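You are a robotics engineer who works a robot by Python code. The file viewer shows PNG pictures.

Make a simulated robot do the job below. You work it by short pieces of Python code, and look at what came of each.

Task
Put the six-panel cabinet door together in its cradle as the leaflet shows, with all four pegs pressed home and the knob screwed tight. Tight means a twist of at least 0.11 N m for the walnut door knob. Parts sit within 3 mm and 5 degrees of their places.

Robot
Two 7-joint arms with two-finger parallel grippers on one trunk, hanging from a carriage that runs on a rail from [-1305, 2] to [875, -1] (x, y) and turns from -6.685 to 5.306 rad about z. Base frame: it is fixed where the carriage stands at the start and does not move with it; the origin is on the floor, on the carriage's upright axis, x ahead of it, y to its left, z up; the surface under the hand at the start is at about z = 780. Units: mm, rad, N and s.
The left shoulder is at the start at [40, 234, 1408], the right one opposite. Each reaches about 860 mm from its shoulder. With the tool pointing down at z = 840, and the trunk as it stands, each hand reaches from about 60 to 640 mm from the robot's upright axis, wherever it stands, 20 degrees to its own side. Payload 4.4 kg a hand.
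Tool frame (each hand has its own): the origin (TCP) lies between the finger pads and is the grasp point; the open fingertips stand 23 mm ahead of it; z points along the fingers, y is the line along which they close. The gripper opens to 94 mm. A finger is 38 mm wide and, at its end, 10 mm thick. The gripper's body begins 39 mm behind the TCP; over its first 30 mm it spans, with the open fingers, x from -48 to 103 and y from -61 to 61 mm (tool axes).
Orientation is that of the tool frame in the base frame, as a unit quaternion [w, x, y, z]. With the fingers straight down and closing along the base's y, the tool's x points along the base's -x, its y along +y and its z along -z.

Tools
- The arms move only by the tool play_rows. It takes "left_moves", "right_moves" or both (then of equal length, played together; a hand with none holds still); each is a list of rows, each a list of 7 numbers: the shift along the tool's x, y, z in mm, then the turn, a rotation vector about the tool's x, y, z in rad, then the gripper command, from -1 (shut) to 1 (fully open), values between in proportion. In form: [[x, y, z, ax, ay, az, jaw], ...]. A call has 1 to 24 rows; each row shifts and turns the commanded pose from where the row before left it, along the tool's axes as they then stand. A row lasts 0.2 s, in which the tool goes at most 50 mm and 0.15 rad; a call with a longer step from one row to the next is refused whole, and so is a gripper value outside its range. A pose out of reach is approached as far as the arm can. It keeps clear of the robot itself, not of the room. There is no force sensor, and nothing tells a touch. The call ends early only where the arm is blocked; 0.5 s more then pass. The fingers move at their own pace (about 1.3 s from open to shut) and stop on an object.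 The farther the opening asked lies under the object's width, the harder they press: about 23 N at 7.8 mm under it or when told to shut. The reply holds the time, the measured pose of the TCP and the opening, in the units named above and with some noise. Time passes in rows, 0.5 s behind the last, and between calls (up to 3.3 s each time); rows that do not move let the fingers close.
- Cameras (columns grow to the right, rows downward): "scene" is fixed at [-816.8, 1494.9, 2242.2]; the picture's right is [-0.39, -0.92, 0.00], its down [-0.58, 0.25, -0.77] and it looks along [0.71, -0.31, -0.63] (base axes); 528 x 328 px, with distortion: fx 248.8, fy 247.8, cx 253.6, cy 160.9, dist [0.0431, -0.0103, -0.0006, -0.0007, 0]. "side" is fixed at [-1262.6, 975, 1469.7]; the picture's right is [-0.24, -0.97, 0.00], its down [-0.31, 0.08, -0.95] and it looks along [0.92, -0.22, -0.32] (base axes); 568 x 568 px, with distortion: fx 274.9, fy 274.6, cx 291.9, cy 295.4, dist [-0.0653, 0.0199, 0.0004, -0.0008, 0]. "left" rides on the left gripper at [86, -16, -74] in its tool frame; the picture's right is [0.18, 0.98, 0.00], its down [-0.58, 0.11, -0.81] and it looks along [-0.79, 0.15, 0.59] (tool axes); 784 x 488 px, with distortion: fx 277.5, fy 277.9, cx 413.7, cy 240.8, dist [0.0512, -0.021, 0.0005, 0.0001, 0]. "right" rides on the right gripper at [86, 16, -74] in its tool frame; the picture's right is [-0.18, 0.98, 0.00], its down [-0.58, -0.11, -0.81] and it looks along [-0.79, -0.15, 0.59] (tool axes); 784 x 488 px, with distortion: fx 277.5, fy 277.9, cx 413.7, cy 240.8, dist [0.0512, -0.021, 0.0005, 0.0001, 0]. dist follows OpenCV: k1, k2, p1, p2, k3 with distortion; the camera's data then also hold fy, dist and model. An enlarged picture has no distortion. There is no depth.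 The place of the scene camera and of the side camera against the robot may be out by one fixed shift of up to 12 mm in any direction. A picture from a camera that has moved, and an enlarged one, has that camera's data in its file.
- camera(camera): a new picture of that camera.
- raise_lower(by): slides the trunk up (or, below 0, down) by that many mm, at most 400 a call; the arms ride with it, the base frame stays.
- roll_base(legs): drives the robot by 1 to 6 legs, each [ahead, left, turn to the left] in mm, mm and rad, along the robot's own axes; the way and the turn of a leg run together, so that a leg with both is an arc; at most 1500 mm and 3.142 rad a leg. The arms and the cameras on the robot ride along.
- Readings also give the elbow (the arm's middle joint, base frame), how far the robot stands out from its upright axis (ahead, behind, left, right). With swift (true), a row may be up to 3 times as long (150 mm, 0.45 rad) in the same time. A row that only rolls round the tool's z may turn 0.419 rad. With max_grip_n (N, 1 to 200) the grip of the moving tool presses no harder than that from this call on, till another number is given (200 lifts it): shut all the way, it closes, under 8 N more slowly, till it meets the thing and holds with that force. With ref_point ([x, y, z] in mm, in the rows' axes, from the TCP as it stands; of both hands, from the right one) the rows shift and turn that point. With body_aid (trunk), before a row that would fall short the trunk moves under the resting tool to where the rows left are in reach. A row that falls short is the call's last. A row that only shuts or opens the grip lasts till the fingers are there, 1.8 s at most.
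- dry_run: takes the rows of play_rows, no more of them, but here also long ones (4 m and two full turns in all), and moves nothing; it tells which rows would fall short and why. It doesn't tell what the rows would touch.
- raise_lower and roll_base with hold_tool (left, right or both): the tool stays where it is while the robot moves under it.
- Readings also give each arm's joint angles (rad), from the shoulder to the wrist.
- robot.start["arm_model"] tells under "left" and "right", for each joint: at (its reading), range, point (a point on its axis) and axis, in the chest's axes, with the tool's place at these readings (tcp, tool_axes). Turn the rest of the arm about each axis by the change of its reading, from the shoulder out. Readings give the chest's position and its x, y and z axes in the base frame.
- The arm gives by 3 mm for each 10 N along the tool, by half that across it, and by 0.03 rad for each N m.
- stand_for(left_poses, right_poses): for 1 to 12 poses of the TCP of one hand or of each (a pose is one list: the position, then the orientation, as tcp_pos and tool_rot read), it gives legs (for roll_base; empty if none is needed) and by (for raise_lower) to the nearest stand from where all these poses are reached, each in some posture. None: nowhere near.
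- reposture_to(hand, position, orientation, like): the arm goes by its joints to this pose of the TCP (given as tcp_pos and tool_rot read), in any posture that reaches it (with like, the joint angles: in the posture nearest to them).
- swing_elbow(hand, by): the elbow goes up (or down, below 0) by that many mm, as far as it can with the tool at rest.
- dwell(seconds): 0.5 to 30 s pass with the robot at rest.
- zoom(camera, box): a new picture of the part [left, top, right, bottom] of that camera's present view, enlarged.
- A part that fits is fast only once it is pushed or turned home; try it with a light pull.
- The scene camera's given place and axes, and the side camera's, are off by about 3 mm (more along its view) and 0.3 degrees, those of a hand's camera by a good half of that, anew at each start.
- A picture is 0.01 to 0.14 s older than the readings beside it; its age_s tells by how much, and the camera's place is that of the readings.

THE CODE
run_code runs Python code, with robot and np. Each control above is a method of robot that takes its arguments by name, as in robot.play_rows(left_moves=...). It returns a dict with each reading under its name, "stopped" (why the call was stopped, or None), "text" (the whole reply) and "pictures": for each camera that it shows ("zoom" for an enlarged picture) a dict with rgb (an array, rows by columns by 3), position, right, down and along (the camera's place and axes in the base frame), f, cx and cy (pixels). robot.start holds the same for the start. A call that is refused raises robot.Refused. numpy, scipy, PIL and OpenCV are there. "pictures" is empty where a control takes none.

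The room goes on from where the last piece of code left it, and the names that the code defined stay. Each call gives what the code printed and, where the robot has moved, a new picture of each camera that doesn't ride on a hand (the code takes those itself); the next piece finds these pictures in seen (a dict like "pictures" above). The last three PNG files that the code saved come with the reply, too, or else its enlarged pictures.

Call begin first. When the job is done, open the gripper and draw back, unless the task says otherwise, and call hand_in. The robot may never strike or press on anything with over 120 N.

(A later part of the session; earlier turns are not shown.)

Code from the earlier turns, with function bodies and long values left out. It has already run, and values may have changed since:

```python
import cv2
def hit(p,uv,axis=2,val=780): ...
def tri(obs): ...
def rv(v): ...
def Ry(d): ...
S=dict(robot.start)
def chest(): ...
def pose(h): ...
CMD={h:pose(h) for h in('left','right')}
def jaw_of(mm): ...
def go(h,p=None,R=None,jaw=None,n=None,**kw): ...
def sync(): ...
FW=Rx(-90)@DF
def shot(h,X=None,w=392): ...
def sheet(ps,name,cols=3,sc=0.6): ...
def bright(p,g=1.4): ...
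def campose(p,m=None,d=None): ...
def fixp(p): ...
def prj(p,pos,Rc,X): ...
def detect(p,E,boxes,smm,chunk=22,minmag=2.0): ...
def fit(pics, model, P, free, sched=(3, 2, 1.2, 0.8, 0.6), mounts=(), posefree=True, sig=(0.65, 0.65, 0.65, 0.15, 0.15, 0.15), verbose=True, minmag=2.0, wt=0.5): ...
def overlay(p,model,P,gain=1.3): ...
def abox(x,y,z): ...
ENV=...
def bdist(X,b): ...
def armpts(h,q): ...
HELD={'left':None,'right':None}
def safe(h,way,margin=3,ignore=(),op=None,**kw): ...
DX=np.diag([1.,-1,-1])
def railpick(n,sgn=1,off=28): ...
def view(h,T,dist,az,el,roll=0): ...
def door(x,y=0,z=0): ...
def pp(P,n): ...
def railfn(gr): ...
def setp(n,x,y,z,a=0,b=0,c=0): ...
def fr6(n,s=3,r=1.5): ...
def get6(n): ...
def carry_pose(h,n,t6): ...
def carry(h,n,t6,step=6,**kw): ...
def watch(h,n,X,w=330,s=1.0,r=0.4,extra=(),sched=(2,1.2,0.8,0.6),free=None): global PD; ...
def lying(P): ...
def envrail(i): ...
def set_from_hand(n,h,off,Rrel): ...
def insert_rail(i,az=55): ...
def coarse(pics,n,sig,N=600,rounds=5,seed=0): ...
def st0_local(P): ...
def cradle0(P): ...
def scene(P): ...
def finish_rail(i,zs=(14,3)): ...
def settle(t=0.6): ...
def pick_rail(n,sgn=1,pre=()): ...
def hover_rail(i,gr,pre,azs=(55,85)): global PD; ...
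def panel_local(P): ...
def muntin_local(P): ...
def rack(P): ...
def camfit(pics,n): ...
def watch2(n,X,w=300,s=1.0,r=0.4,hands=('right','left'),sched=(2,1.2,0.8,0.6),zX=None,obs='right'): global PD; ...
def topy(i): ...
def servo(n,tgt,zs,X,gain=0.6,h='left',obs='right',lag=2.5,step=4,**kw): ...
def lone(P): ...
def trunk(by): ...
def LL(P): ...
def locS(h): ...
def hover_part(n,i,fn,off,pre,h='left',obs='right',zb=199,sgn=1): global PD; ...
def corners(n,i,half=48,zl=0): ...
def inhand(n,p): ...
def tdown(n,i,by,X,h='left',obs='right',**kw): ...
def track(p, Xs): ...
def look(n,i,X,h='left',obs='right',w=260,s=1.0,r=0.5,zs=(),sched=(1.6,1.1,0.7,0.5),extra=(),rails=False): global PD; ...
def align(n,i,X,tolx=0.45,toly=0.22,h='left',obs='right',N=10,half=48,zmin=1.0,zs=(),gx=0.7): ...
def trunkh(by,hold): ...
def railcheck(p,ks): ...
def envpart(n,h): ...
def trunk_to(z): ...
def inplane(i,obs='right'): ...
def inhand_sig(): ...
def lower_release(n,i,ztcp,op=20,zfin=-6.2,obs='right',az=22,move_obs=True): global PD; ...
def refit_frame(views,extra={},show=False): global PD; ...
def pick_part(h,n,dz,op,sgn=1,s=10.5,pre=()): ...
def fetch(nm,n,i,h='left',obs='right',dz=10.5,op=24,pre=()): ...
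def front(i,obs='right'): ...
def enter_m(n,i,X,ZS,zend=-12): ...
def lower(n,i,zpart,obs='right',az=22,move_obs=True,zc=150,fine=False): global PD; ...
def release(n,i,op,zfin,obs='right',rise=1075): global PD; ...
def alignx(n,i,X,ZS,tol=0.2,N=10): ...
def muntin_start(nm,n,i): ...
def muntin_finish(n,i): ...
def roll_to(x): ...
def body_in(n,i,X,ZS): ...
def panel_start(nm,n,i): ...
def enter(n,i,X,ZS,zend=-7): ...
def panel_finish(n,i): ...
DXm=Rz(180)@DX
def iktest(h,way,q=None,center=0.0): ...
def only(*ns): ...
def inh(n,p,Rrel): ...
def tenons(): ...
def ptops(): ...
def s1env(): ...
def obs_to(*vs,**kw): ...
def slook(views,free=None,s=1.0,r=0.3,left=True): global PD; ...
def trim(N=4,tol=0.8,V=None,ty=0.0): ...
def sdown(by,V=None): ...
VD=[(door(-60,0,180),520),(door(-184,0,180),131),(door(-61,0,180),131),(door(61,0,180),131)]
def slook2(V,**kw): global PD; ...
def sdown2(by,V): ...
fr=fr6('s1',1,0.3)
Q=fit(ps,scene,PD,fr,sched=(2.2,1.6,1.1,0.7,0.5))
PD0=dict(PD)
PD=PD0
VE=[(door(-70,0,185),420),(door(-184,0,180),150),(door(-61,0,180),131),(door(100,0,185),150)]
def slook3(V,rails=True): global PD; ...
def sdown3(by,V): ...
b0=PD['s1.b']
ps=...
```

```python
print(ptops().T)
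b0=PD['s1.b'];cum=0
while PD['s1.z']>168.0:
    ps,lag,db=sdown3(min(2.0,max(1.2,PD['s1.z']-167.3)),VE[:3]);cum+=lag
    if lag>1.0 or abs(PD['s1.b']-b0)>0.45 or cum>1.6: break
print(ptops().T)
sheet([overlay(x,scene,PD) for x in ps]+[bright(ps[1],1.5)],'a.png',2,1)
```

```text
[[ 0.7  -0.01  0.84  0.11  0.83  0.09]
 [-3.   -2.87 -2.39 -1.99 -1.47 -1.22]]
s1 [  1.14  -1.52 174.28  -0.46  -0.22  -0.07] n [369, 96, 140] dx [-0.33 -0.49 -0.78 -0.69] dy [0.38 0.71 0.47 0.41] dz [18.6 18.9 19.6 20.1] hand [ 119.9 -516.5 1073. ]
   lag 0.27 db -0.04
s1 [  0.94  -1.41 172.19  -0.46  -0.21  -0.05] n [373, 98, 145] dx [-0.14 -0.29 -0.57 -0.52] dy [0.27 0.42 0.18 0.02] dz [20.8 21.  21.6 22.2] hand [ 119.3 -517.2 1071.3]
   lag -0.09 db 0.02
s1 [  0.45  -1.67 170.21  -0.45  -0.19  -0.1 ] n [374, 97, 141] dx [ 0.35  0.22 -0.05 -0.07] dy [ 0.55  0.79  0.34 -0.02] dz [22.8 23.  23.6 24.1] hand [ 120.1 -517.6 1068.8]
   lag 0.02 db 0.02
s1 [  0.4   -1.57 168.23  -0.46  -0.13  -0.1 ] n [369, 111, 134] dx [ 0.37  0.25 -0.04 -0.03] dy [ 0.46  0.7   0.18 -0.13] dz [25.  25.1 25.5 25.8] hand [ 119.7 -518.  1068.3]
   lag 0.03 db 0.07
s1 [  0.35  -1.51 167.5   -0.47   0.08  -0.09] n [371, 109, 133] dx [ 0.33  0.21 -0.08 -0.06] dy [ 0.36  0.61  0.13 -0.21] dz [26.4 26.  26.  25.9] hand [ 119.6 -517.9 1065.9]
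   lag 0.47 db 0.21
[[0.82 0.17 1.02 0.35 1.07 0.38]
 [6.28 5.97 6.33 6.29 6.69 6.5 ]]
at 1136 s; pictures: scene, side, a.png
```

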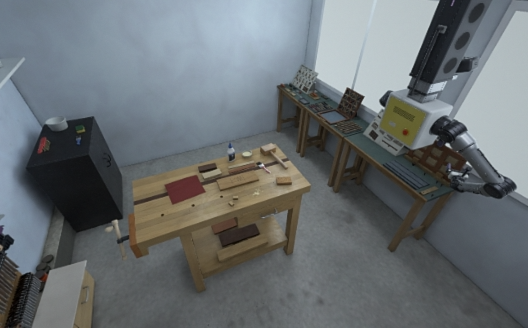

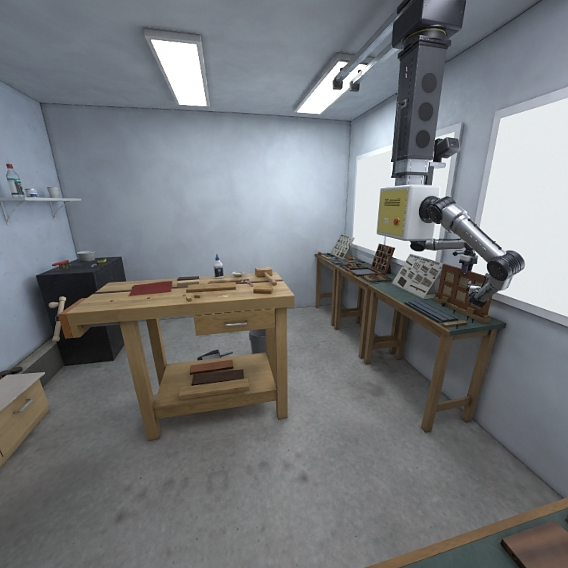

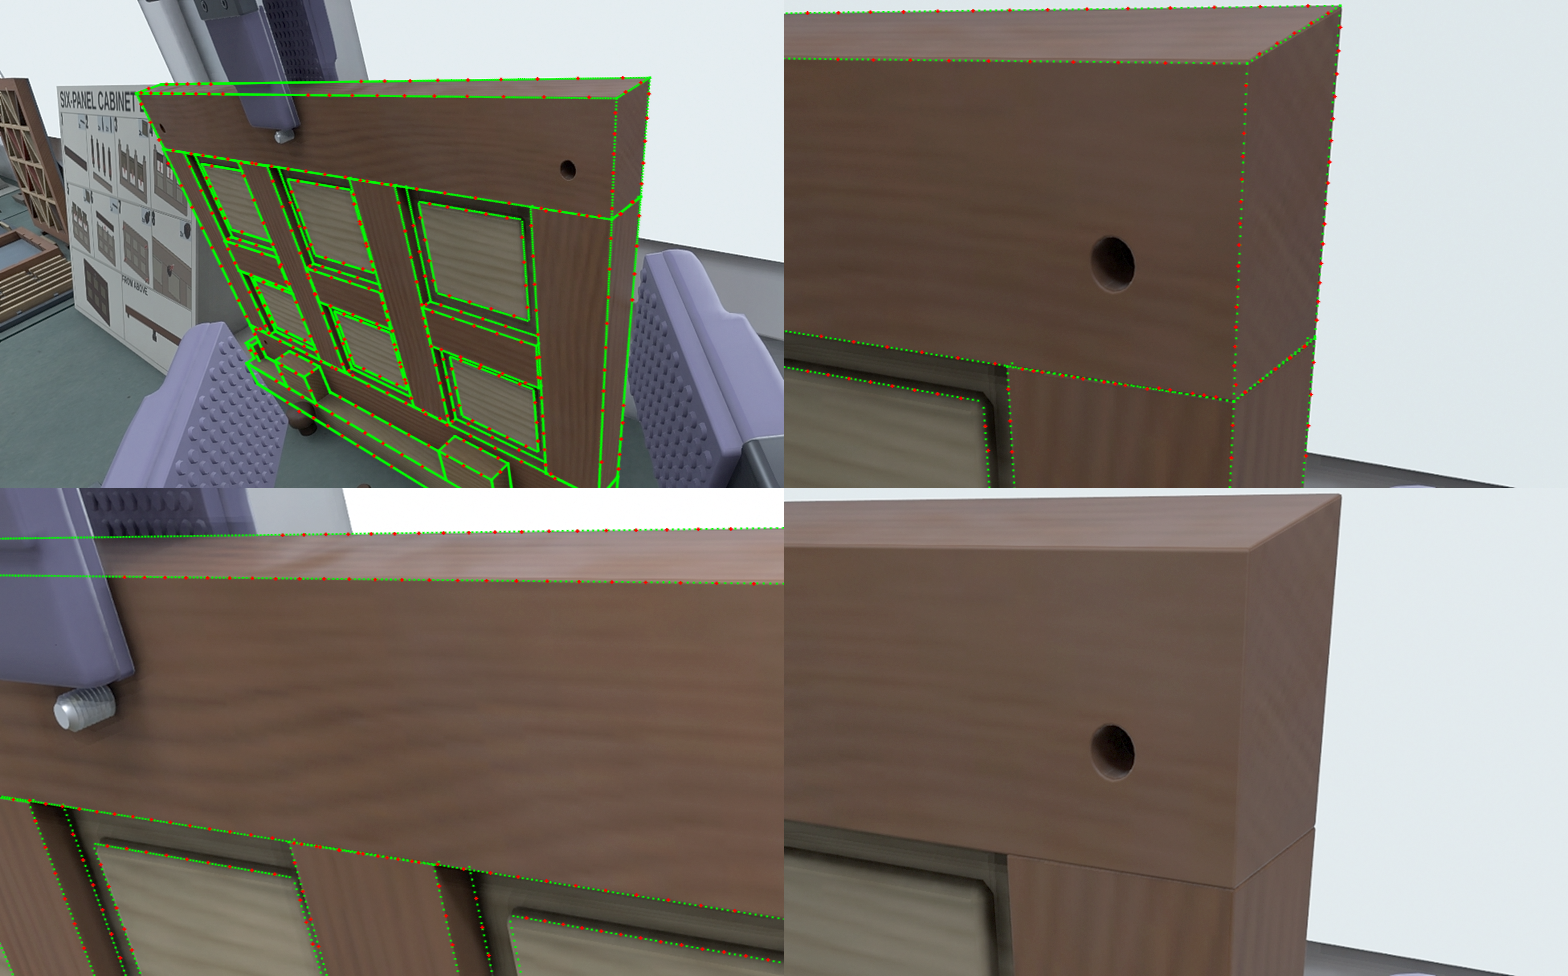

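```python
trunk(-1.5);settle()
trunk(1.5);settle()
go('left',jaw=jaw_of(44),n=3);settle();HELD['left']=None
go('left',CMD['left'][0]+[0,0,50],step=8)
s1env()
for k in range(4): ENV.pop('t%d'%k,None)
R_,t_=pp(PD,'s1');ENV['s1']=abox((t_[0]-203,t_[0]+203),(t_[1]-11,t_[1]+11),(t_[2],t_[2]+40));ENV['stud']=abox((t_[0]-3,t_[0]+3),(t_[1]+11,t_[1]+21),(t_[2]+17,t_[2]+24))
ps=slook3(VE)
sheet([bright(x,1.4) for x in ps],'a.png',2,1)
```

```text
left at [ 119.5 -518.1 1065.9] err [2.59 0.9  1.55] [ 0.01  0.17 -0.35] open 44.0 q [ 0.85  0.22 -1.11  1.47  0.84 -1.72 -0.51] t 1139.1
left at [ 120.1 -518.7 1116.6] err [3.19 0.3  2.25] [-0.11  0.16 -0.35] open 44.0 q [ 0.93  0.24 -1.1   1.55  0.92 -1.81 -0.46] t 1141.6
s1 [  0.4   -1.53 167.48  -0.38   0.07  -0.02] n [385, 110, 153, 178] dx [ 0.29  0.19 -0.13 -0.14] dy [ 0.43  0.51  0.25 -0.06] dz [26.4 26.  26.1 26. ] hand [ 120.1 -518.7 1116.6]
at 1142 s; pictures: scene, side, a.png
```

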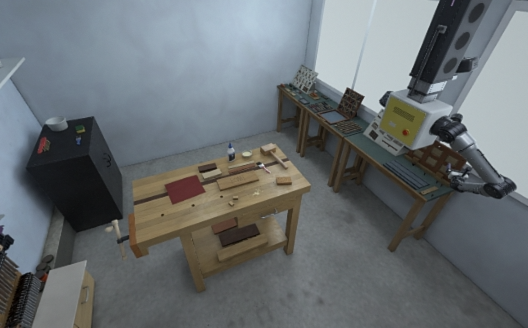

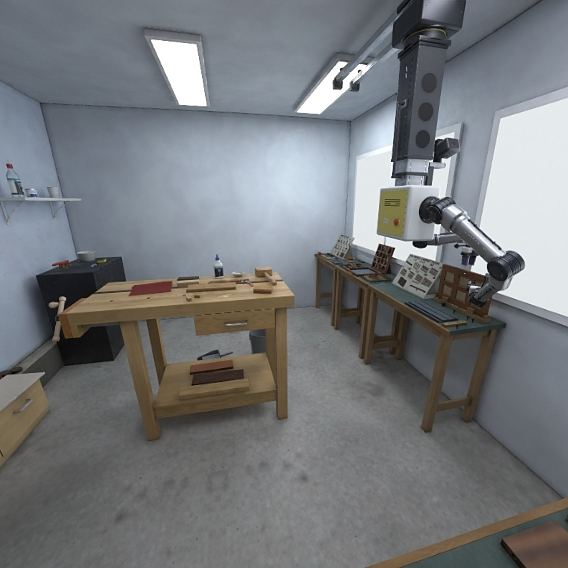

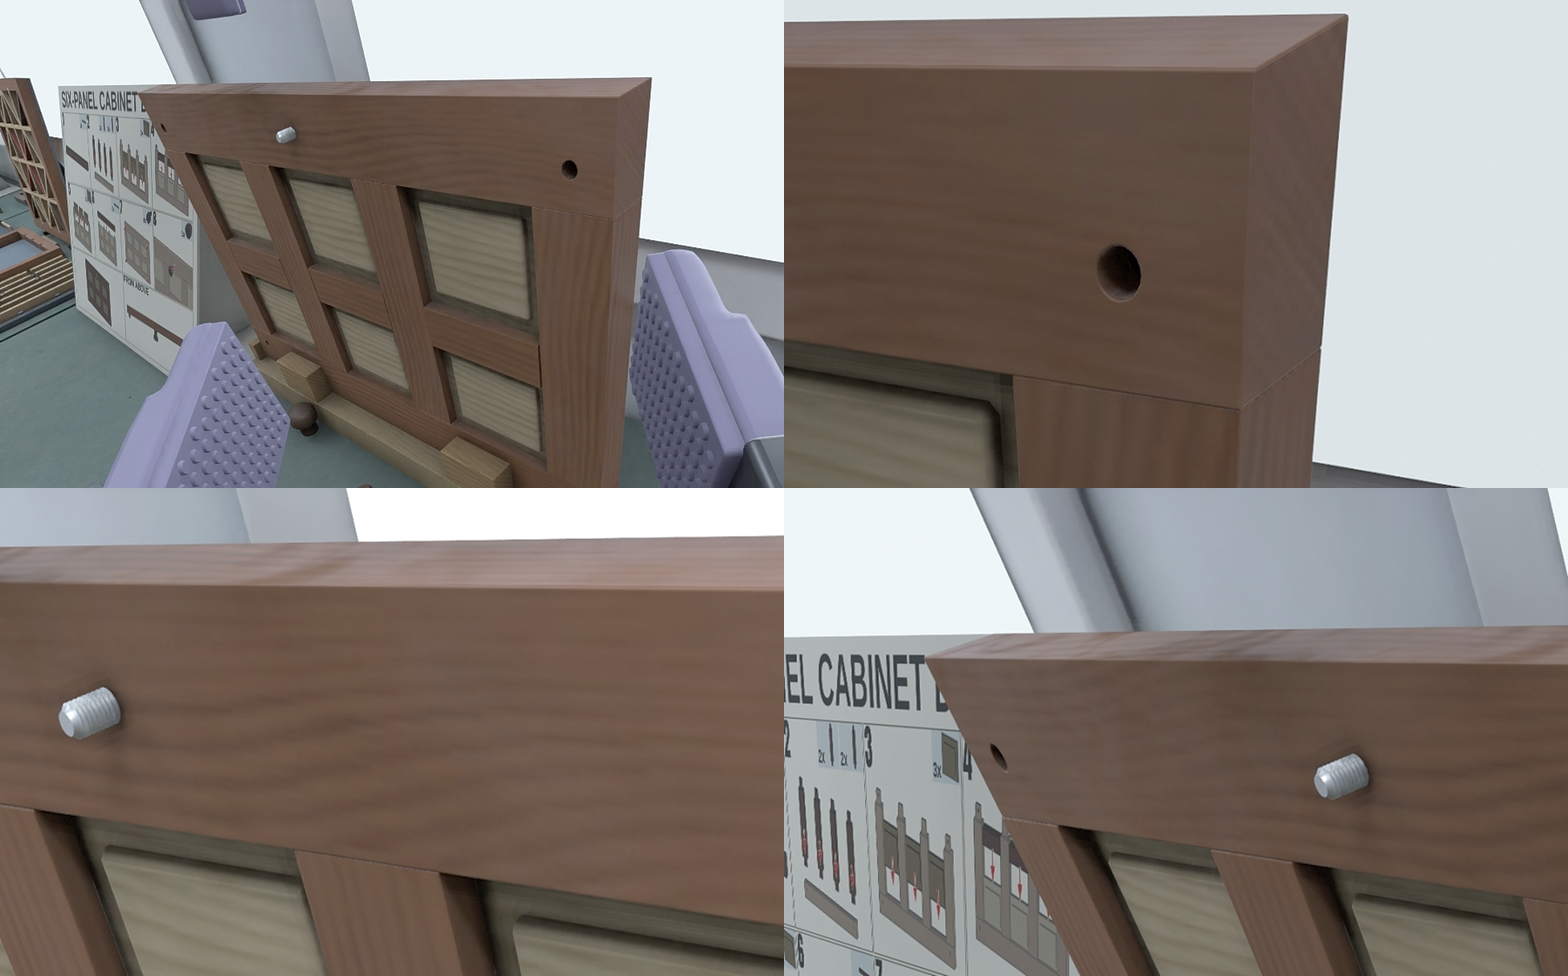

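```python
def obs_to(*vs,h='right',**kw):
    CMD[h]=pose(h);safe(h,list(vs),quiet=True,**kw);settle()
sync()
safe('left',[((250,-420,1140),DX)],quiet=True)
PEG0=[(77,-448),(-38,-448),(-77,-448),(-125,-278)];KN0=(207,-468)
obs_to(view('right',(-20,-448,800),280,30,40))
V1=[fixp(shot('right',(0,-460,830),520))]+[fixp(shot('right',(x,y,797),131)) for x,y in PEG0[:3]+[KN0]]
obs_to(view('right',(-20,-448,800),260,-10,32))
V2=[fixp(shot('right',(0,-460,830),520))]+[fixp(shot('right',(x,y,797),131)) for x,y in PEG0[:3]+[KN0]]
fit(V1+V2,scene,PD,{},sched=(2.5,1.5,1))
sheet([bright(x,1.5) for x in V1[1:]+V2[1:]],'a.png',2,1)
```

```text
check left ikerr 0.0 q [ 0.77  0.63 -1.    2.09  1.02 -1.88 -0.36] {}
check right ikerr 0.0 q [ 0.22  0.84 -1.49  1.58 -1.68 -0.76 -0.71] {}
check right ikerr 0.0 q [-0.02  0.31 -1.23  1.29 -1.5  -1.31 -1.01] {('body', 'rack'): (6.2, [-3.0, -294.0, 845.0])}
n [102, 59, 38, 40, 126, 179, 61, 51, 45, 87] med mm [0.27, 0.2, 0.13, 0.13, 0.34, 0.27, 0.14, 0.23, 0.26, 0.25]
{}
at 1148 s; pictures: scene, side, a.png
```

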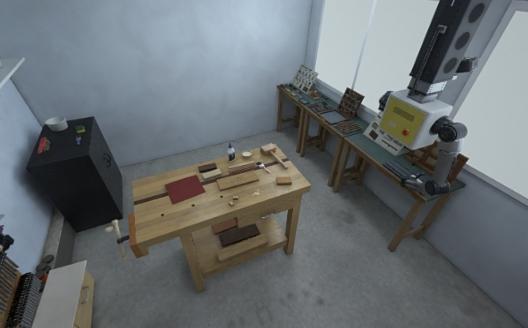

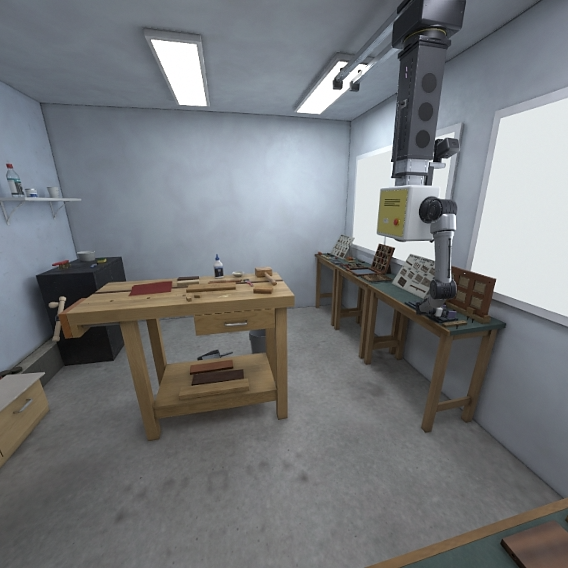

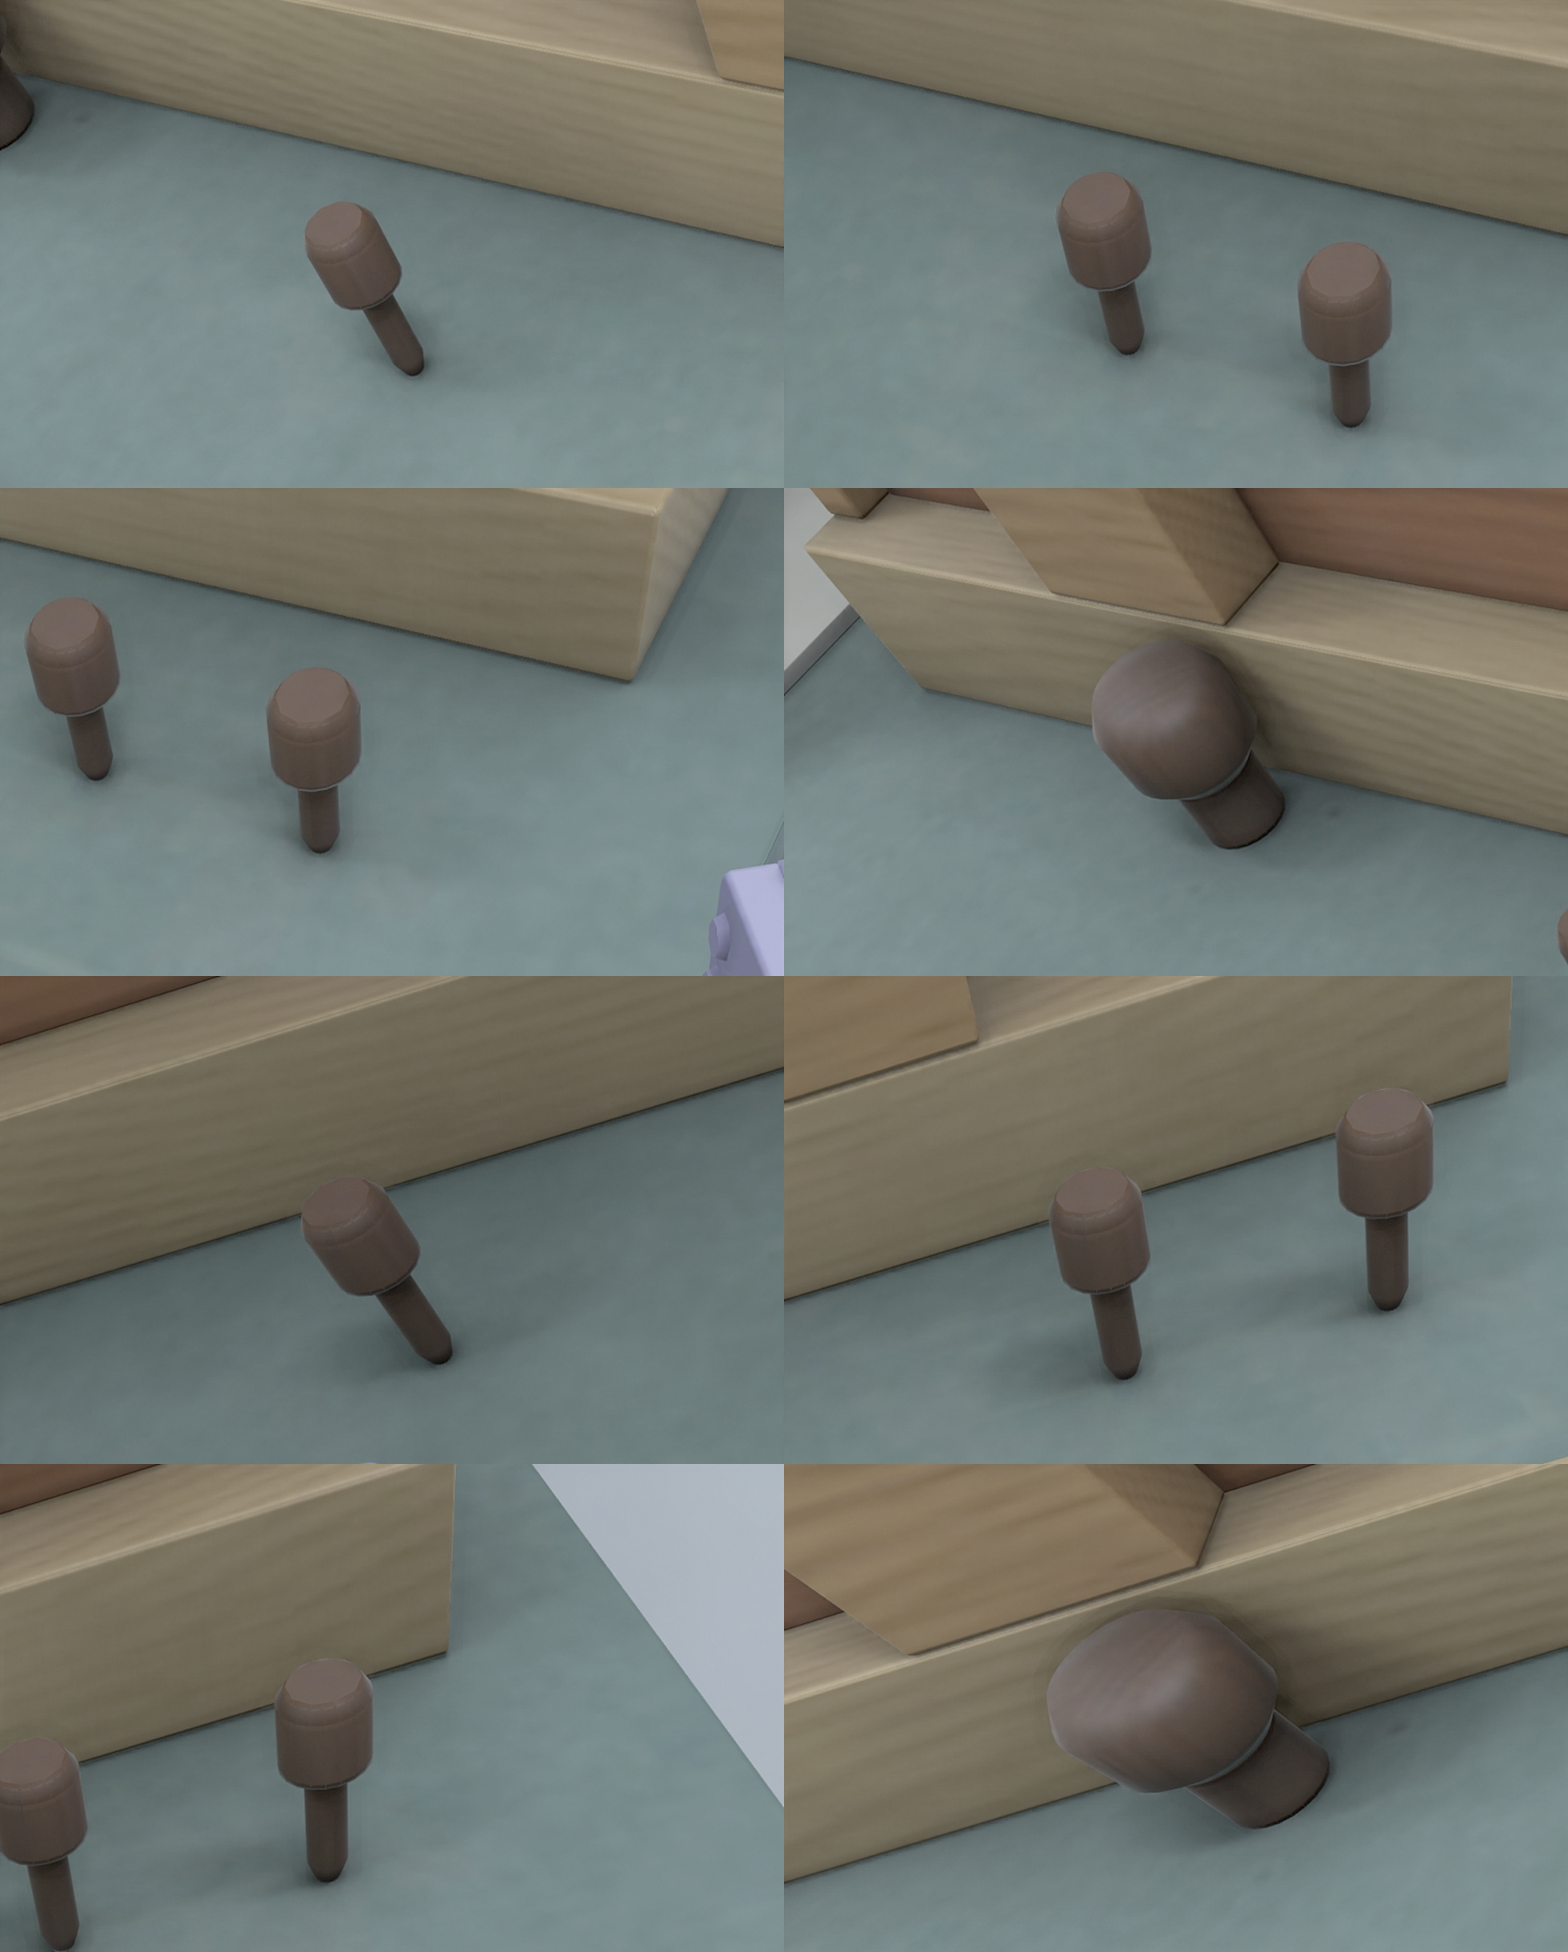

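```python
for a,b in(((V1[1],(338,222)),(V2[1],(337,223))),((V1[2],(315,195)),(V2[2],(311,211))),((V1[3],(314,204)),(V2[3],(323,218))),((V1[1],(412,369)),(V2[1],(440,381))),((V1[4],(1237-784,818-488)),(V2[4],(1285-784,1790-1464))),((V1[4],(1150-784,685-488)),(V2[4],(1120-784,1672-1464)))):
    print(tri([a,b]))
def pegprof(Q): return np.array([(0,0),(Q['rt'],0),(Q['rs'],Q['ht']),(Q['rs'],Q['hs']),(Q['rh'],Q['hs']),(Q['rh'],Q['H']-Q['hc']),(Q['rc'],Q['H']),(0,Q['H'])],float)
def knobprof(Q): return np.array([(0,0),(Q['rs'],0),(Q['rs'],Q['hs']),(Q['r1'],Q['hs']+0.01),(Q['rh'],Q['h1']),(Q['rh'],Q['h2']),(Q['rc'],Q['H']),(0,Q['H'])],float)
def inside(prof,X):
    r=np.hypot(X[...,0],X[...,1]);h=X[...,2];ins=np.zeros(r.shape,bool)
    for (r1,h1),(r2,h2) in zip(prof[:-1],prof[1:]):
        if h2-h1>1e-3: ins|=(h>h1+0.02)&(h<h2-0.02)&(r<r1+(r2-r1)*(h-h1)/(h2-h1)-0.08)
    return ins
def ppt(prof,A):
    i=A[...,1].astype(int);t=A[...,2];j=np.minimum(i+1,len(prof)-1);rh=prof[i]+t[...,None]*(prof[j]-prof[i]);return np.stack([rh[...,0]*np.cos(A[...,0]),rh[...,0]*np.sin(A[...,0]),rh[...,1]],-1)
def contour(prof,c,creases=()):
    rho=np.hypot(c[0],c[1]);pc=np.arctan2(c[1],c[0]);out=[]
    def facing(i,ph):
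        (r1,h1),(r2,h2)=prof[i],prof[i+1];return (h2-h1)*(rho*np.cos(ph-pc)-r1)-(r2-r1)*(c[2]-h1)>0
    for i in range(len(prof)-1):
        (r1,h1),(r2,h2)=prof[i],prof[i+1]
        if h2-h1>0.5:
            cs=(r1+(r2-r1)/(h2-h1)*(c[2]-h1))/rho
            if abs(cs)<1:
                n=max(1,int((h2-h1)/2.5))
                for sg in(-1,1):
                    for k in range(n): out.append([(pc+sg*np.arccos(cs),i,k/n),(pc+sg*np.arccos(cs),i,(k+1)/n)])
        if i>0:
            d0=prof[i]-prof[i-1];d1=prof[i+1]-prof[i]
            if d0[0]*d1[1]-d0[1]*d1[0]>0:
                n=max(10,int(2*np.pi*r1/1.6))
                for k in range(n):
                    ph=(k+.5)*2*np.pi/n;f0,f1=facing(i-1,ph),facing(i,ph)
                    if f0!=f1 or (i in creases and f0): out.append([(ph-np.pi/n,i,0),(ph+np.pi/n,i,0)])
    A=np.array(out);X=ppt(prof,A).mean(1);v=c-X;v/=np.linalg.norm(v,axis=1)[:,None]
    hid=inside(prof,X[:,None]+np.arange(0.6,45,0.4)[None,:,None]*v[:,None]).any(1)
    return A[~hid]
def opose(Q,R0): return rv(np.radians([Q['a'],Q['b'],Q['c']]))@R0,np.array([Q['x'],Q['y'],Q['z']])
def rfit(items,proff,Q,free,R0=np.eye(3),sched=(2,1.2,0.7,0.4),verbose=True,creases=(),hmax=1e9,hmin=-1e9,minmag=2.0):
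    # items: list of (picture, occluder boxes)
    Q=dict(Q);names=list(free);v0=np.array([Q[n] for n in names],float);v=v0.copy();ps=np.array([free[n] for n in names],float)
    def W(v,A):
        P=dict(Q);P.update(zip(names,v));R,t=opose(P,R0);return ppt(proff(P),A)@R.T+t
    for smm in sched:
        P=dict(Q);P.update(zip(names,v));R,t=opose(P,R0);D=[]
        for p,B in items:
            pos,Rc,_,_=campose(p);A=contour(proff(P),R.T@(pos-t),creases);hh=ppt(proff(P),A)[:,:,2].mean(1);A=A[(hh<hmax)&(hh>hmin)]
            O=detect(p,W(v,A),B,smm,chunk=40,minmag=minmag);D.append((p,pos,Rc,A,O));p['robs']=O;p['rE']=W(v,A)
        def res(v):
            o=[]
            for p,pos,Rc,A,O in D:
                if O is None: continue
                E=W(v,A);I=O[:,0].astype(int);u,_=prj(p,pos,Rc,E[I,0]+O[:,1:2]*(E[I,1]-E[I,0]));o.append(((u-O[:,2:4])*O[:,4:6]).sum(1)*O[:,7])
            return np.concatenate(o)
        for it in range(4):
            r=res(v);J=np.array([(res(v+1e-3*e)-r)/1e-3 for e in np.eye(len(v))]).T;cs=max(0.15,smm*0.4);w=0.5/(1+(r/cs)**2)/cs**2
            H=J.T@(J*w[:,None])+np.diag(1/ps**2);v=v-np.linalg.solve(H,J.T@(w*r)+(v-v0)/ps**2)
    for p,pos,Rc,A,O in D: p['rE']=W(v,A)
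    Q.update(zip(names,v));sd=np.sqrt(np.diag(np.linalg.inv(H)))
    if verbose: print('n',[0 if d[4] is None else len(d[4]) for d in D],'med %.2f'%np.median(abs(res(v))),{n:'%.2f±%.2f'%(Q[n],s_) for n,s_ in zip(names,sd)})
    return Q
def rover(p,gain=1.5,im=None):
    pos,Rc,_,_=campose(p);im=np.ascontiguousarray(bright(p,gain)) if im is None else im
    u,_=prj(p,pos,Rc,p['rE'])
    for a,b in u: cv2.line(im,tuple((a*16).round().astype(int).tolist()),tuple((b*16).round().astype(int).tolist()),(0,255,255),1,cv2.LINE_AA,4)
    if p['robs'] is not None:
        for o in p['robs']: cv2.circle(im,tuple((o[2:4]*16).round().astype(int).tolist()),20,(255,0,255),-1,cv2.LINE_AA,4)
    return im
```

```text
(array([  79.29, -443.83,  808.9 ]), [0.06, 0.06])
(array([ -29.12, -446.17,  809.55]), [0.14, 0.14])
(array([ -68.43, -444.62,  808.96]), [0.23, 0.23])
(array([  79.35, -442.21,  780.82]), [0.13, 0.13])
(array([ 207.75, -469.81,  782.82]), [0.8, 0.8])
(array([ 213.83, -474.89,  805.63]), [0.27, 0.27])
at 1148 s; pictures: none, as the robot has not moved
```

```python
PS=dict(rt=1.2,rs=2.8,ht=3,hs=16,rh=6,H=29,hc=2,rc=4.5)
PEG=[]
for k,(x,y) in enumerate(((79.3,-443),(-29.1,-445.5),(-68.4,-444))):
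    Q=dict(PS,x=x,y=y,z=780.4,a=0,b=0,c=0)
    it=[(V1[k+1],[]),(V2[k+1],[])]
    Q=rfit(it,pegprof,Q,dict(x=2,y=2,z=1,rt=.5,rs=.5,ht=1,hs=2,rh=1,H=2,hc=1,rc=1),sched=(3,2,1.2,0.7,0.4),creases=(4,))
    PEG.append(Q)
KS=dict(rs=7.5,hs=13,r1=9,rh=13,h1=17,h2=23,rc=7,H=28)
KN=rfit([(V1[4],[]),(V2[4],[])],knobprof,dict(KS,x=208,y=-470,z=780.4,a=0,b=0,c=0),dict(x=3,y=3,z=0.5,rs=2,hs=3,r1=2,rh=2,h1=3,h2=3,rc=3,H=3),sched=(5,4,3,2,1.2,0.7,0.4))
sheet([rover(x) for x in (V1[1],V2[1],V1[3],V2[3],V1[4],V2[4])],'a.png',2,1)
```

```text
n [36, 42] med 0.04 {'x': '79.25±0.08', 'y': '-442.79±0.10', 'z': '780.19±0.54', 'rt': '1.42±0.38', 'rs': '2.88±0.05', 'ht': '2.64±0.67', 'hs': '18.22±0.54', 'rh': '6.35±0.06', 'H': '29.39±0.62', 'hc': '1.95±0.35', 'rc': '4.76±0.45'}
n [43, 44] med 0.04 {'x': '-28.63±0.04', 'y': '-445.92±0.09', 'z': '780.08±0.54', 'rt': '1.47±0.38', 'rs': '2.88±0.05', 'ht': '2.65±0.67', 'hs': '18.25±0.54', 'rh': '6.33±0.06', 'H': '29.27±0.59', 'hc': '2.22±0.32', 'rc': '5.04±0.29'}
n [42, 42] med 0.03 {'x': '-68.32±0.03', 'y': '-443.91±0.08', 'z': '780.13±0.54', 'rt': '1.48±0.36', 'rs': '2.90±0.05', 'ht': '2.75±0.64', 'hs': '18.27±0.55', 'rh': '6.35±0.06', 'H': '29.12±0.59', 'hc': '2.45±0.35', 'rc': '5.18±0.28'}
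n [37, 55] med 0.14 {'x': '210.93±0.23', 'y': '-473.01±0.21', 'z': '780.17±0.16', 'rs': '8.42±0.10', 'hs': '11.67±0.47', 'r1': '9.54±0.81', 'rh': '14.13±0.08', 'h1': '15.07±0.20', 'h2': '25.09±0.30', 'rc': '10.23±0.56', 'H': '28.60±0.30'}
at 1148 s; pictures: a.png
```

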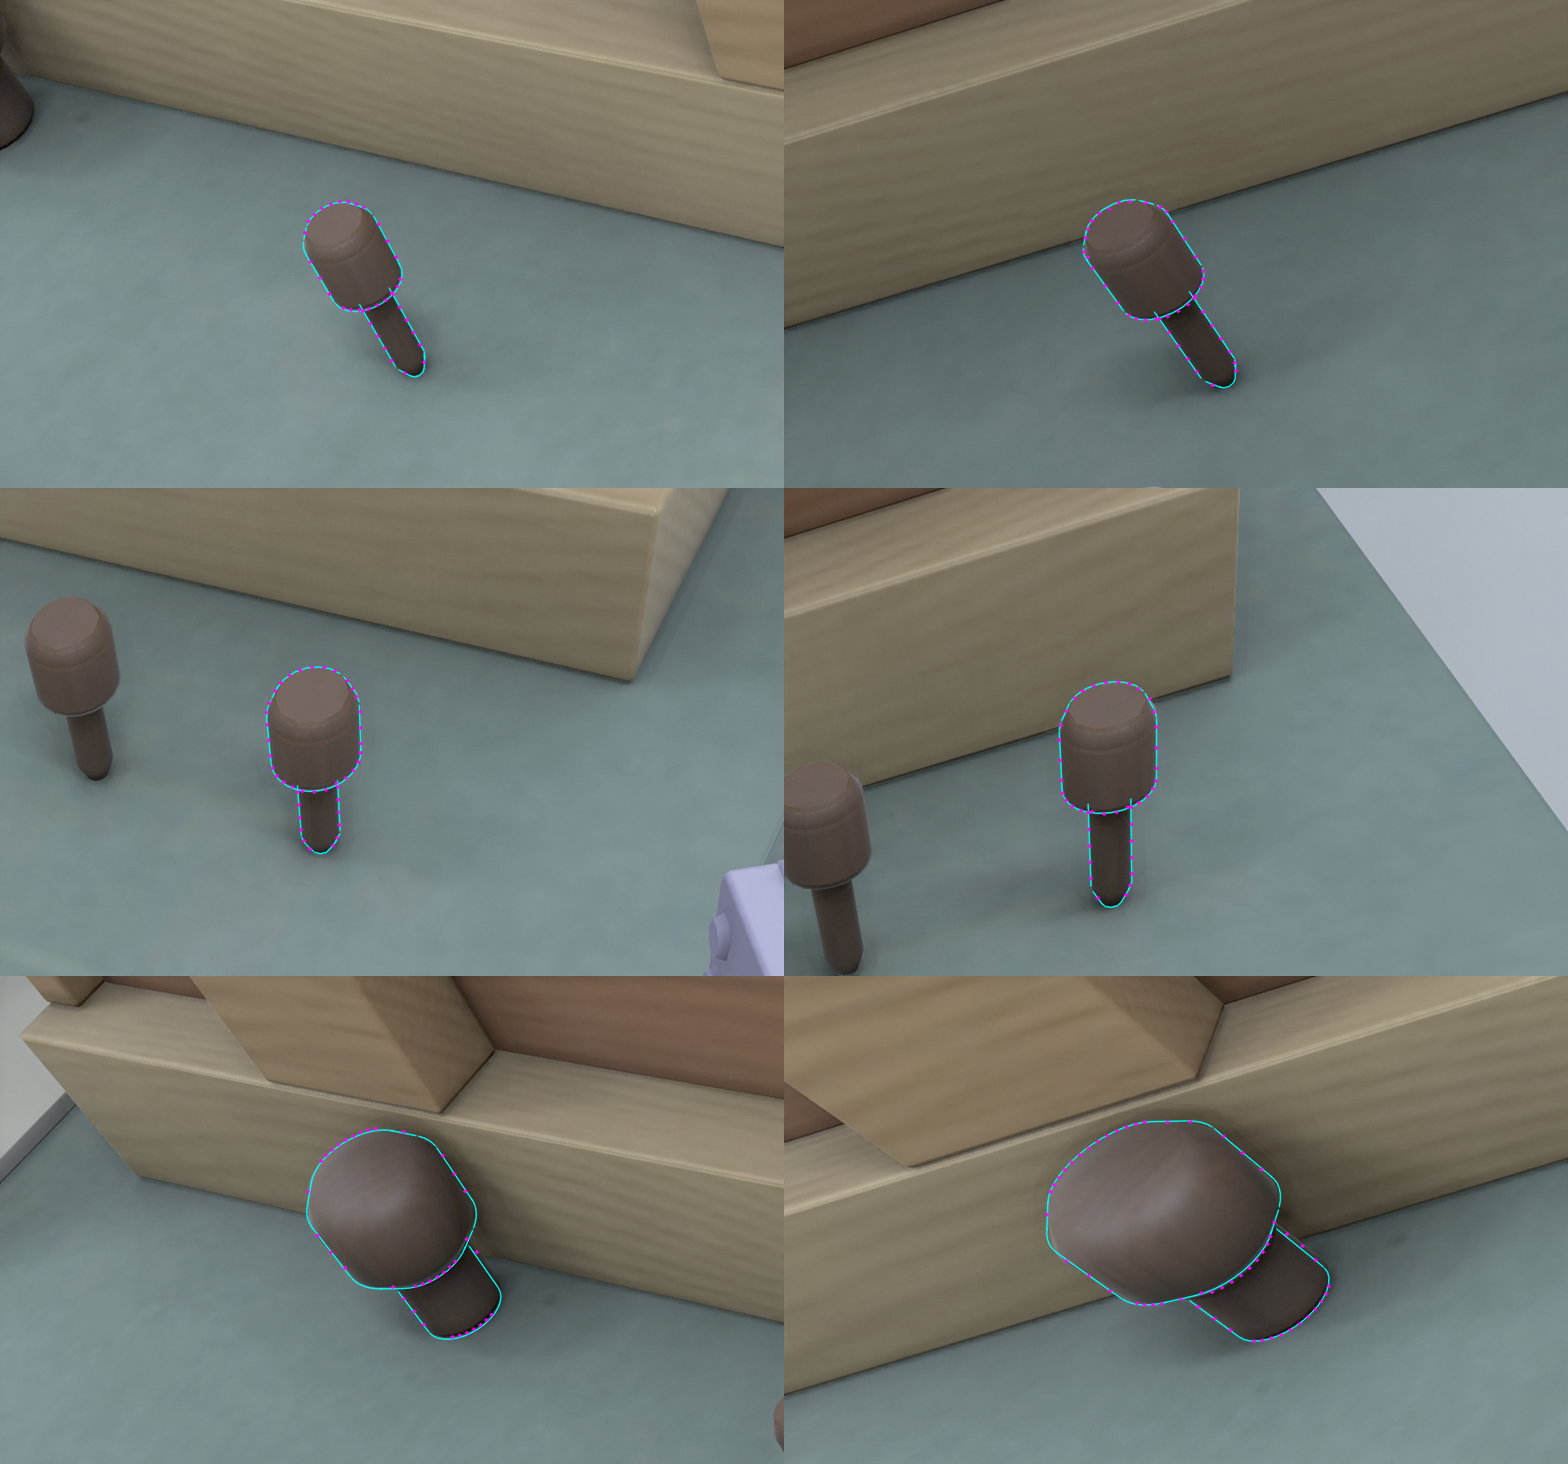

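```python
PS={k:float(np.mean([q[k] for q in PEG])) for k in PS};print(PS)
obs_to(view('right',(-70,-400,800),330,20,45))
V3=[fixp(shot('right',(-20,-440,830),640)),fixp(shot('right',door(-184,11,-15),131))]
fit(V3,scene,PD,{},sched=(2.5,1.5,1))
safe('left',[view('left',(-90,-330,790),380,-50,50)],quiet=True);settle()
V4=[fixp(shot('left',(-40,-400,830),640)),fixp(shot('left',(-125,-278,795),131)),fixp(shot('left',(-85,-340,795),220)),fixp(shot('left',door(-184,11,-15),131))]
fit(V4,scene,PD,{},sched=(2.5,1.5,1))
sheet([bright(x,1.5) for x in V3+V4],'a.png',2,1)
```

```text
{'rt': 1.4543633138952625, 'rs': 2.887768944379168, 'ht': 2.682647402380026, 'hs': 18.246198172133358, 'rh': 6.341965557176305, 'H': 29.259269200491815, 'hc': 2.204858523177799, 'rc': 4.993814465893009}
check right ikerr 0.0 q [-0.04  1.02 -1.37  1.9  -1.48 -0.9  -0.97] {}
n [48, 85] med mm [0.41, 0.22]
{}
check left ikerr 0.0 q [ 0.91  0.23 -2.47  2.03 -0.75 -1.38 -1.24] {}
n [107, 0, 1, 65] med mm [0.44, None, 0.1, 0.06]
{}
at 1156 s; pictures: scene, side, a.png
```

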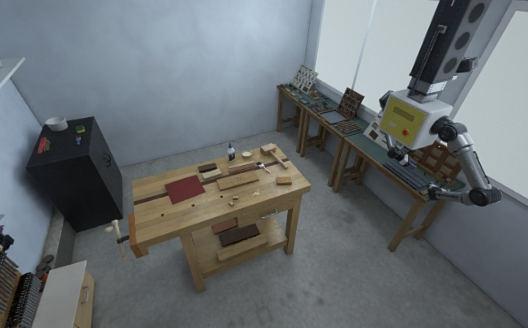

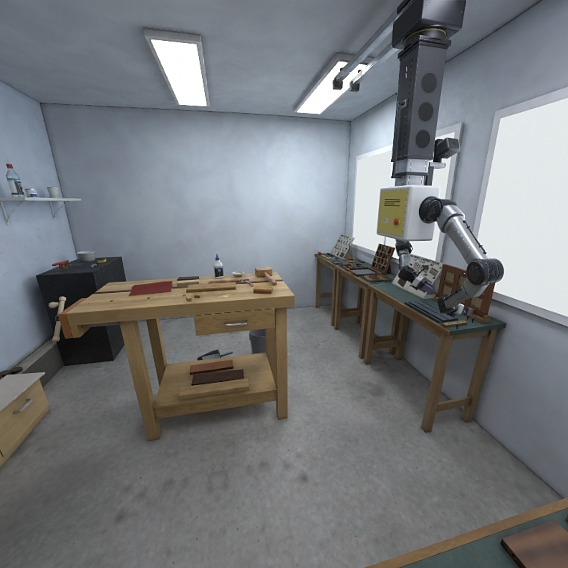

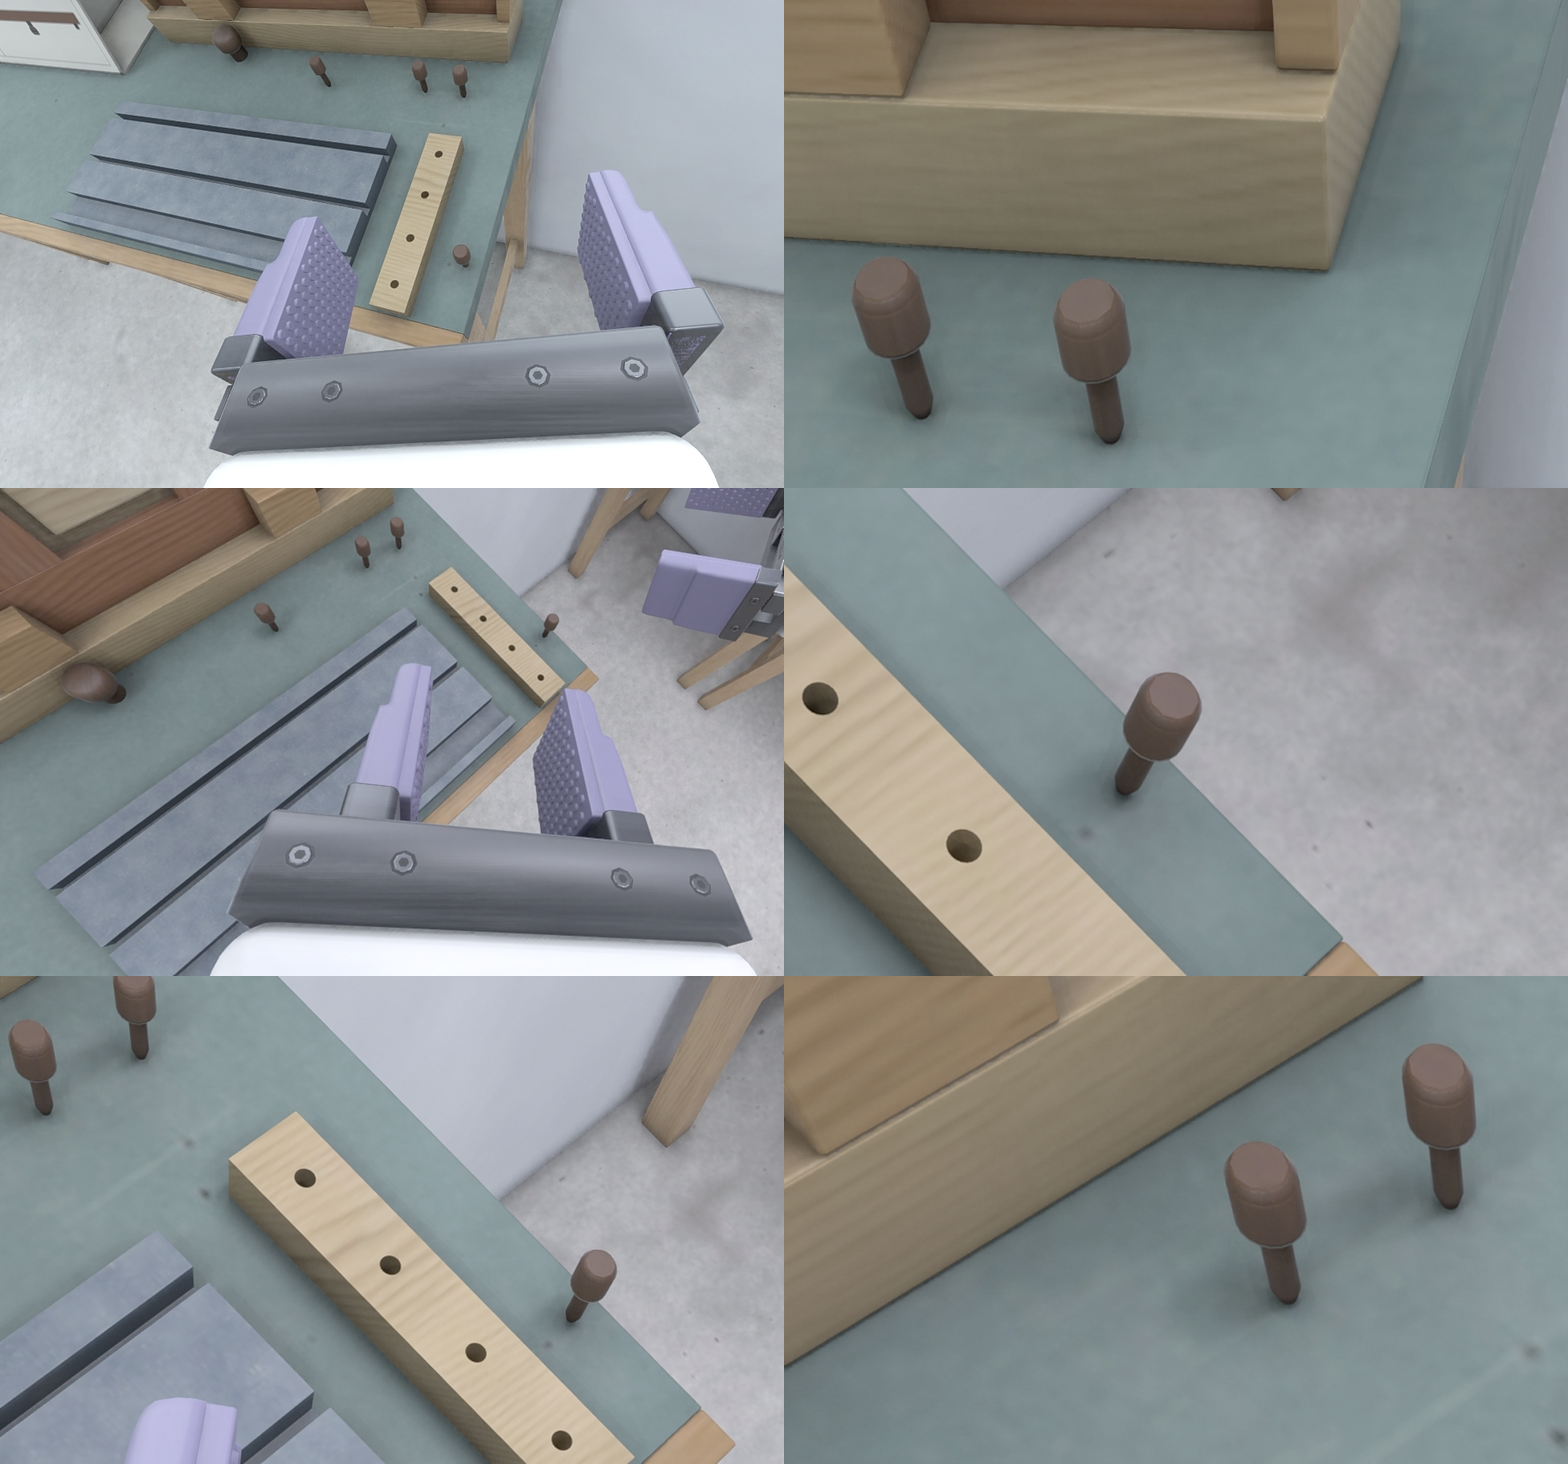

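```python
t4=hit(V4[1],(340,303),2,780.4);print(t4)
Q4=rfit([(V4[1],[]),(V3[0],[])],pegprof,dict(PS,x=t4[0],y=t4[1],z=780.2,a=0,b=0,c=0),dict(x=2,y=2,z=0.3),sched=(3,2,1.2,0.7,0.4),creases=(4,));PEG.append(Q4)
for a,b in(((230,184),(428,134)),((297,136),(463,136))): print(tri([(V4[2],a),(V3[0],b)]))
for uv in((370,305),(407,314)): print(hit(V3[0],uv,2,797))
print(ENV['pegblock'][2:],ENV['pegs'][2:],ENV['peg4'][2:],ENV['knob'][2:],ENV['cradle'][2:],ENV['stile0'][2:],ENV['rack'][2:])
ENV.pop('pegs');ENV.pop('peg4')
for k,q in enumerate(PEG): ENV['peg%d'%k]=abox((q['x']-6.4,q['x']+6.4),(q['y']-6.4,q['y']+6.4),(780,809.7))
ENV['knob']=abox((KN['x']-14.2,KN['x']+14.2),(KN['y']-14.2,KN['y']+14.2),(780,809))
AL=10
def Rpick(base,al): return base@Ry(-al)
print(S['robot x, y, heading'],chest()[0])
Rp=Rpick(DXm,AL);Ri=FW@Ry(-AL)
pp4=np.array([Q4['x'],Q4['y'],780.2+PS['hs']])-Rp@[-9,0,22.8]
hl=door(-184,11,-15.5);pi_=hl+[0,22,0]-Ri@[-9,0,22.8]
iktest('right',[(pp4+[0,0,120],Rp),(pp4,Rp),(pp4+[0,0,120],Rp),(pi_+[0,60,90],Ri),(pi_,Ri)])
```

```text
[-115.31 -279.09  780.4 ]
n [39, 0] med 0.05 {'x': '-115.58±0.26', 'y': '-279.68±0.09', 'z': '780.21±0.29'}
(array([ -54.29, -385.46,  796.53]), [0.3, 0.3])
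(array([ -85.5 , -387.48,  795.12]), [0.6, 0.6])
[ -55.97 -226.3   797.  ]
[ -87.14 -226.57  797.  ]
((-100, -400, 780), (-68, -232, 797)) ((-88, -458, 780), (85, -438, 815)) ((-135, -290, 780), (-115, -268, 815)) ((190, -487, 780), (225, -450, 815)) ((-101, -547, 780), (329, -487, 842)) ((-89, -528, 809), (317, -506, 849.6)) ((-21, -382, 780), (318, -232, 796.4))
[113.1, -1.5, -1.6] [ 110.4   -1.6 1435. ]
   [-128. -280.  939.] err 0.0 [ 0.1   0.87 -0.88  2.06  0.71 -1.27 -0.69]
   [-128. -280.  819.] err 0.0 [ 0.08  0.71 -0.95  1.66  0.65 -1.03 -0.84]
   [-128. -280.  939.] err 0.0 [ 0.1   0.87 -0.88  2.06  0.71 -1.27 -0.69]
   [ -70. -403.  937.] err 0.0 [ 0.4   0.65 -1.54  1.67 -1.08 -1.24 -1.11]
   [ -70. -463.  847.] err 0.0 [ 0.44  0.43 -1.56  1.14 -1.16 -1.09 -0.82]
at 1156 s; pictures: none, as the robot has not moved
```

```python
ENV['pegblock']=abox((-87.5,-54),(-388,-226),(780,797))
ENV['cradle']=abox((-100.5,329),(-547,-487),(780,809.6))
for sx in(-1,1):
    ENV['cheek%d'%sx]=abox((114.26+sx*85,114.26+sx*134.5),(-547,-487),(809,841.6));ENV['endb%d'%sx]=abox((114.26+sx*203.6,114.26+sx*214.8),(-537,-497),(809,829.5))
def peg_in_tool(h,Q,prof=pegprof,zc=20,usedoor=False,sched=(3,2,1.2,0.7,0.4),cre=(4,)):
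    X=np.array([Q['x'],Q['y'],Q['z']+zc]);p=fixp(shot(h,X,160));ps=[p]
    if usedoor:
        p2=fixp(shot(h,X,600));fit([p2,p],scene,PD,{},sched=(2.5,1.5,1),verbose=False)
    P=rfit([(p,[])],prof,Q,dict(x=1.5,y=1.5,z=0.5),sched=sched,creases=cre,verbose=False)
    G=np.array([P['x'],P['y'],P['z']+P['hs']]);v=p['Rte'].T@(G-p['tcpe']);print('   in tool',v,'n',len(p['robs']),'moved',np.array([P[k]-Q[k] for k in 'xyz']));return v,p
def over_peg(h,k,base,al,xo,zo=22.6,op=28,usedoor=False):
    Q=PEG[k];R=Rpick(base,al);G=np.array([Q['x'],Q['y'],Q['z']+Q['hs']]);p0=G-R@[xo,0,zo]
    CMD[h]=pose(h);safe(h,[(p0+[0,0,90],R,jaw_of(op)),(p0+[0,0,45],R)],step=20,quiet=True);settle()
    tgt=np.array([xo,0,zo])
    for dz in(45,22,22):
        v,p=peg_in_tool(h,Q,usedoor=usedoor);d=p['Rte']@(v-tgt)+[0,0,22 if dz==45 else 22]
        if dz==22 and np.abs(d[:2]).max()<0.8: break
        go(h,CMD[h][0]+d*[1,1,1] if dz==45 else CMD[h][0]+d*0.8,R,step=6,quiet=True);settle()
    v,p=peg_in_tool(h,Q,usedoor=usedoor);d=p['Rte']@(v-tgt);print('d',d)
    return d,p
d,p=over_peg('right',3,DXm,AL,-9)
q=shot('left',(Q4['x'],Q4['y'],810),160)
sheet([rover(p),bright(q,1.5)],'a.png',2,1)
```

```text
check right ikerr 0.0 q [ 0.08  0.78 -0.93  1.82  0.66 -1.12 -0.77] {}
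   in tool [ 0.84  0.59 69.14] n 44 moved [-1.73  0.21 -0.15]
   in tool [-5.93 -0.74 43.19] n 43 moved [-2.4  -0.12 -0.69]
   in tool [-5.94 -0.74 43.19] n 43 moved [-2.4  -0.12 -0.69]
d [  0.61  -0.8  -20.8 ]
at 1163 s; pictures: scene, side, a.png
```

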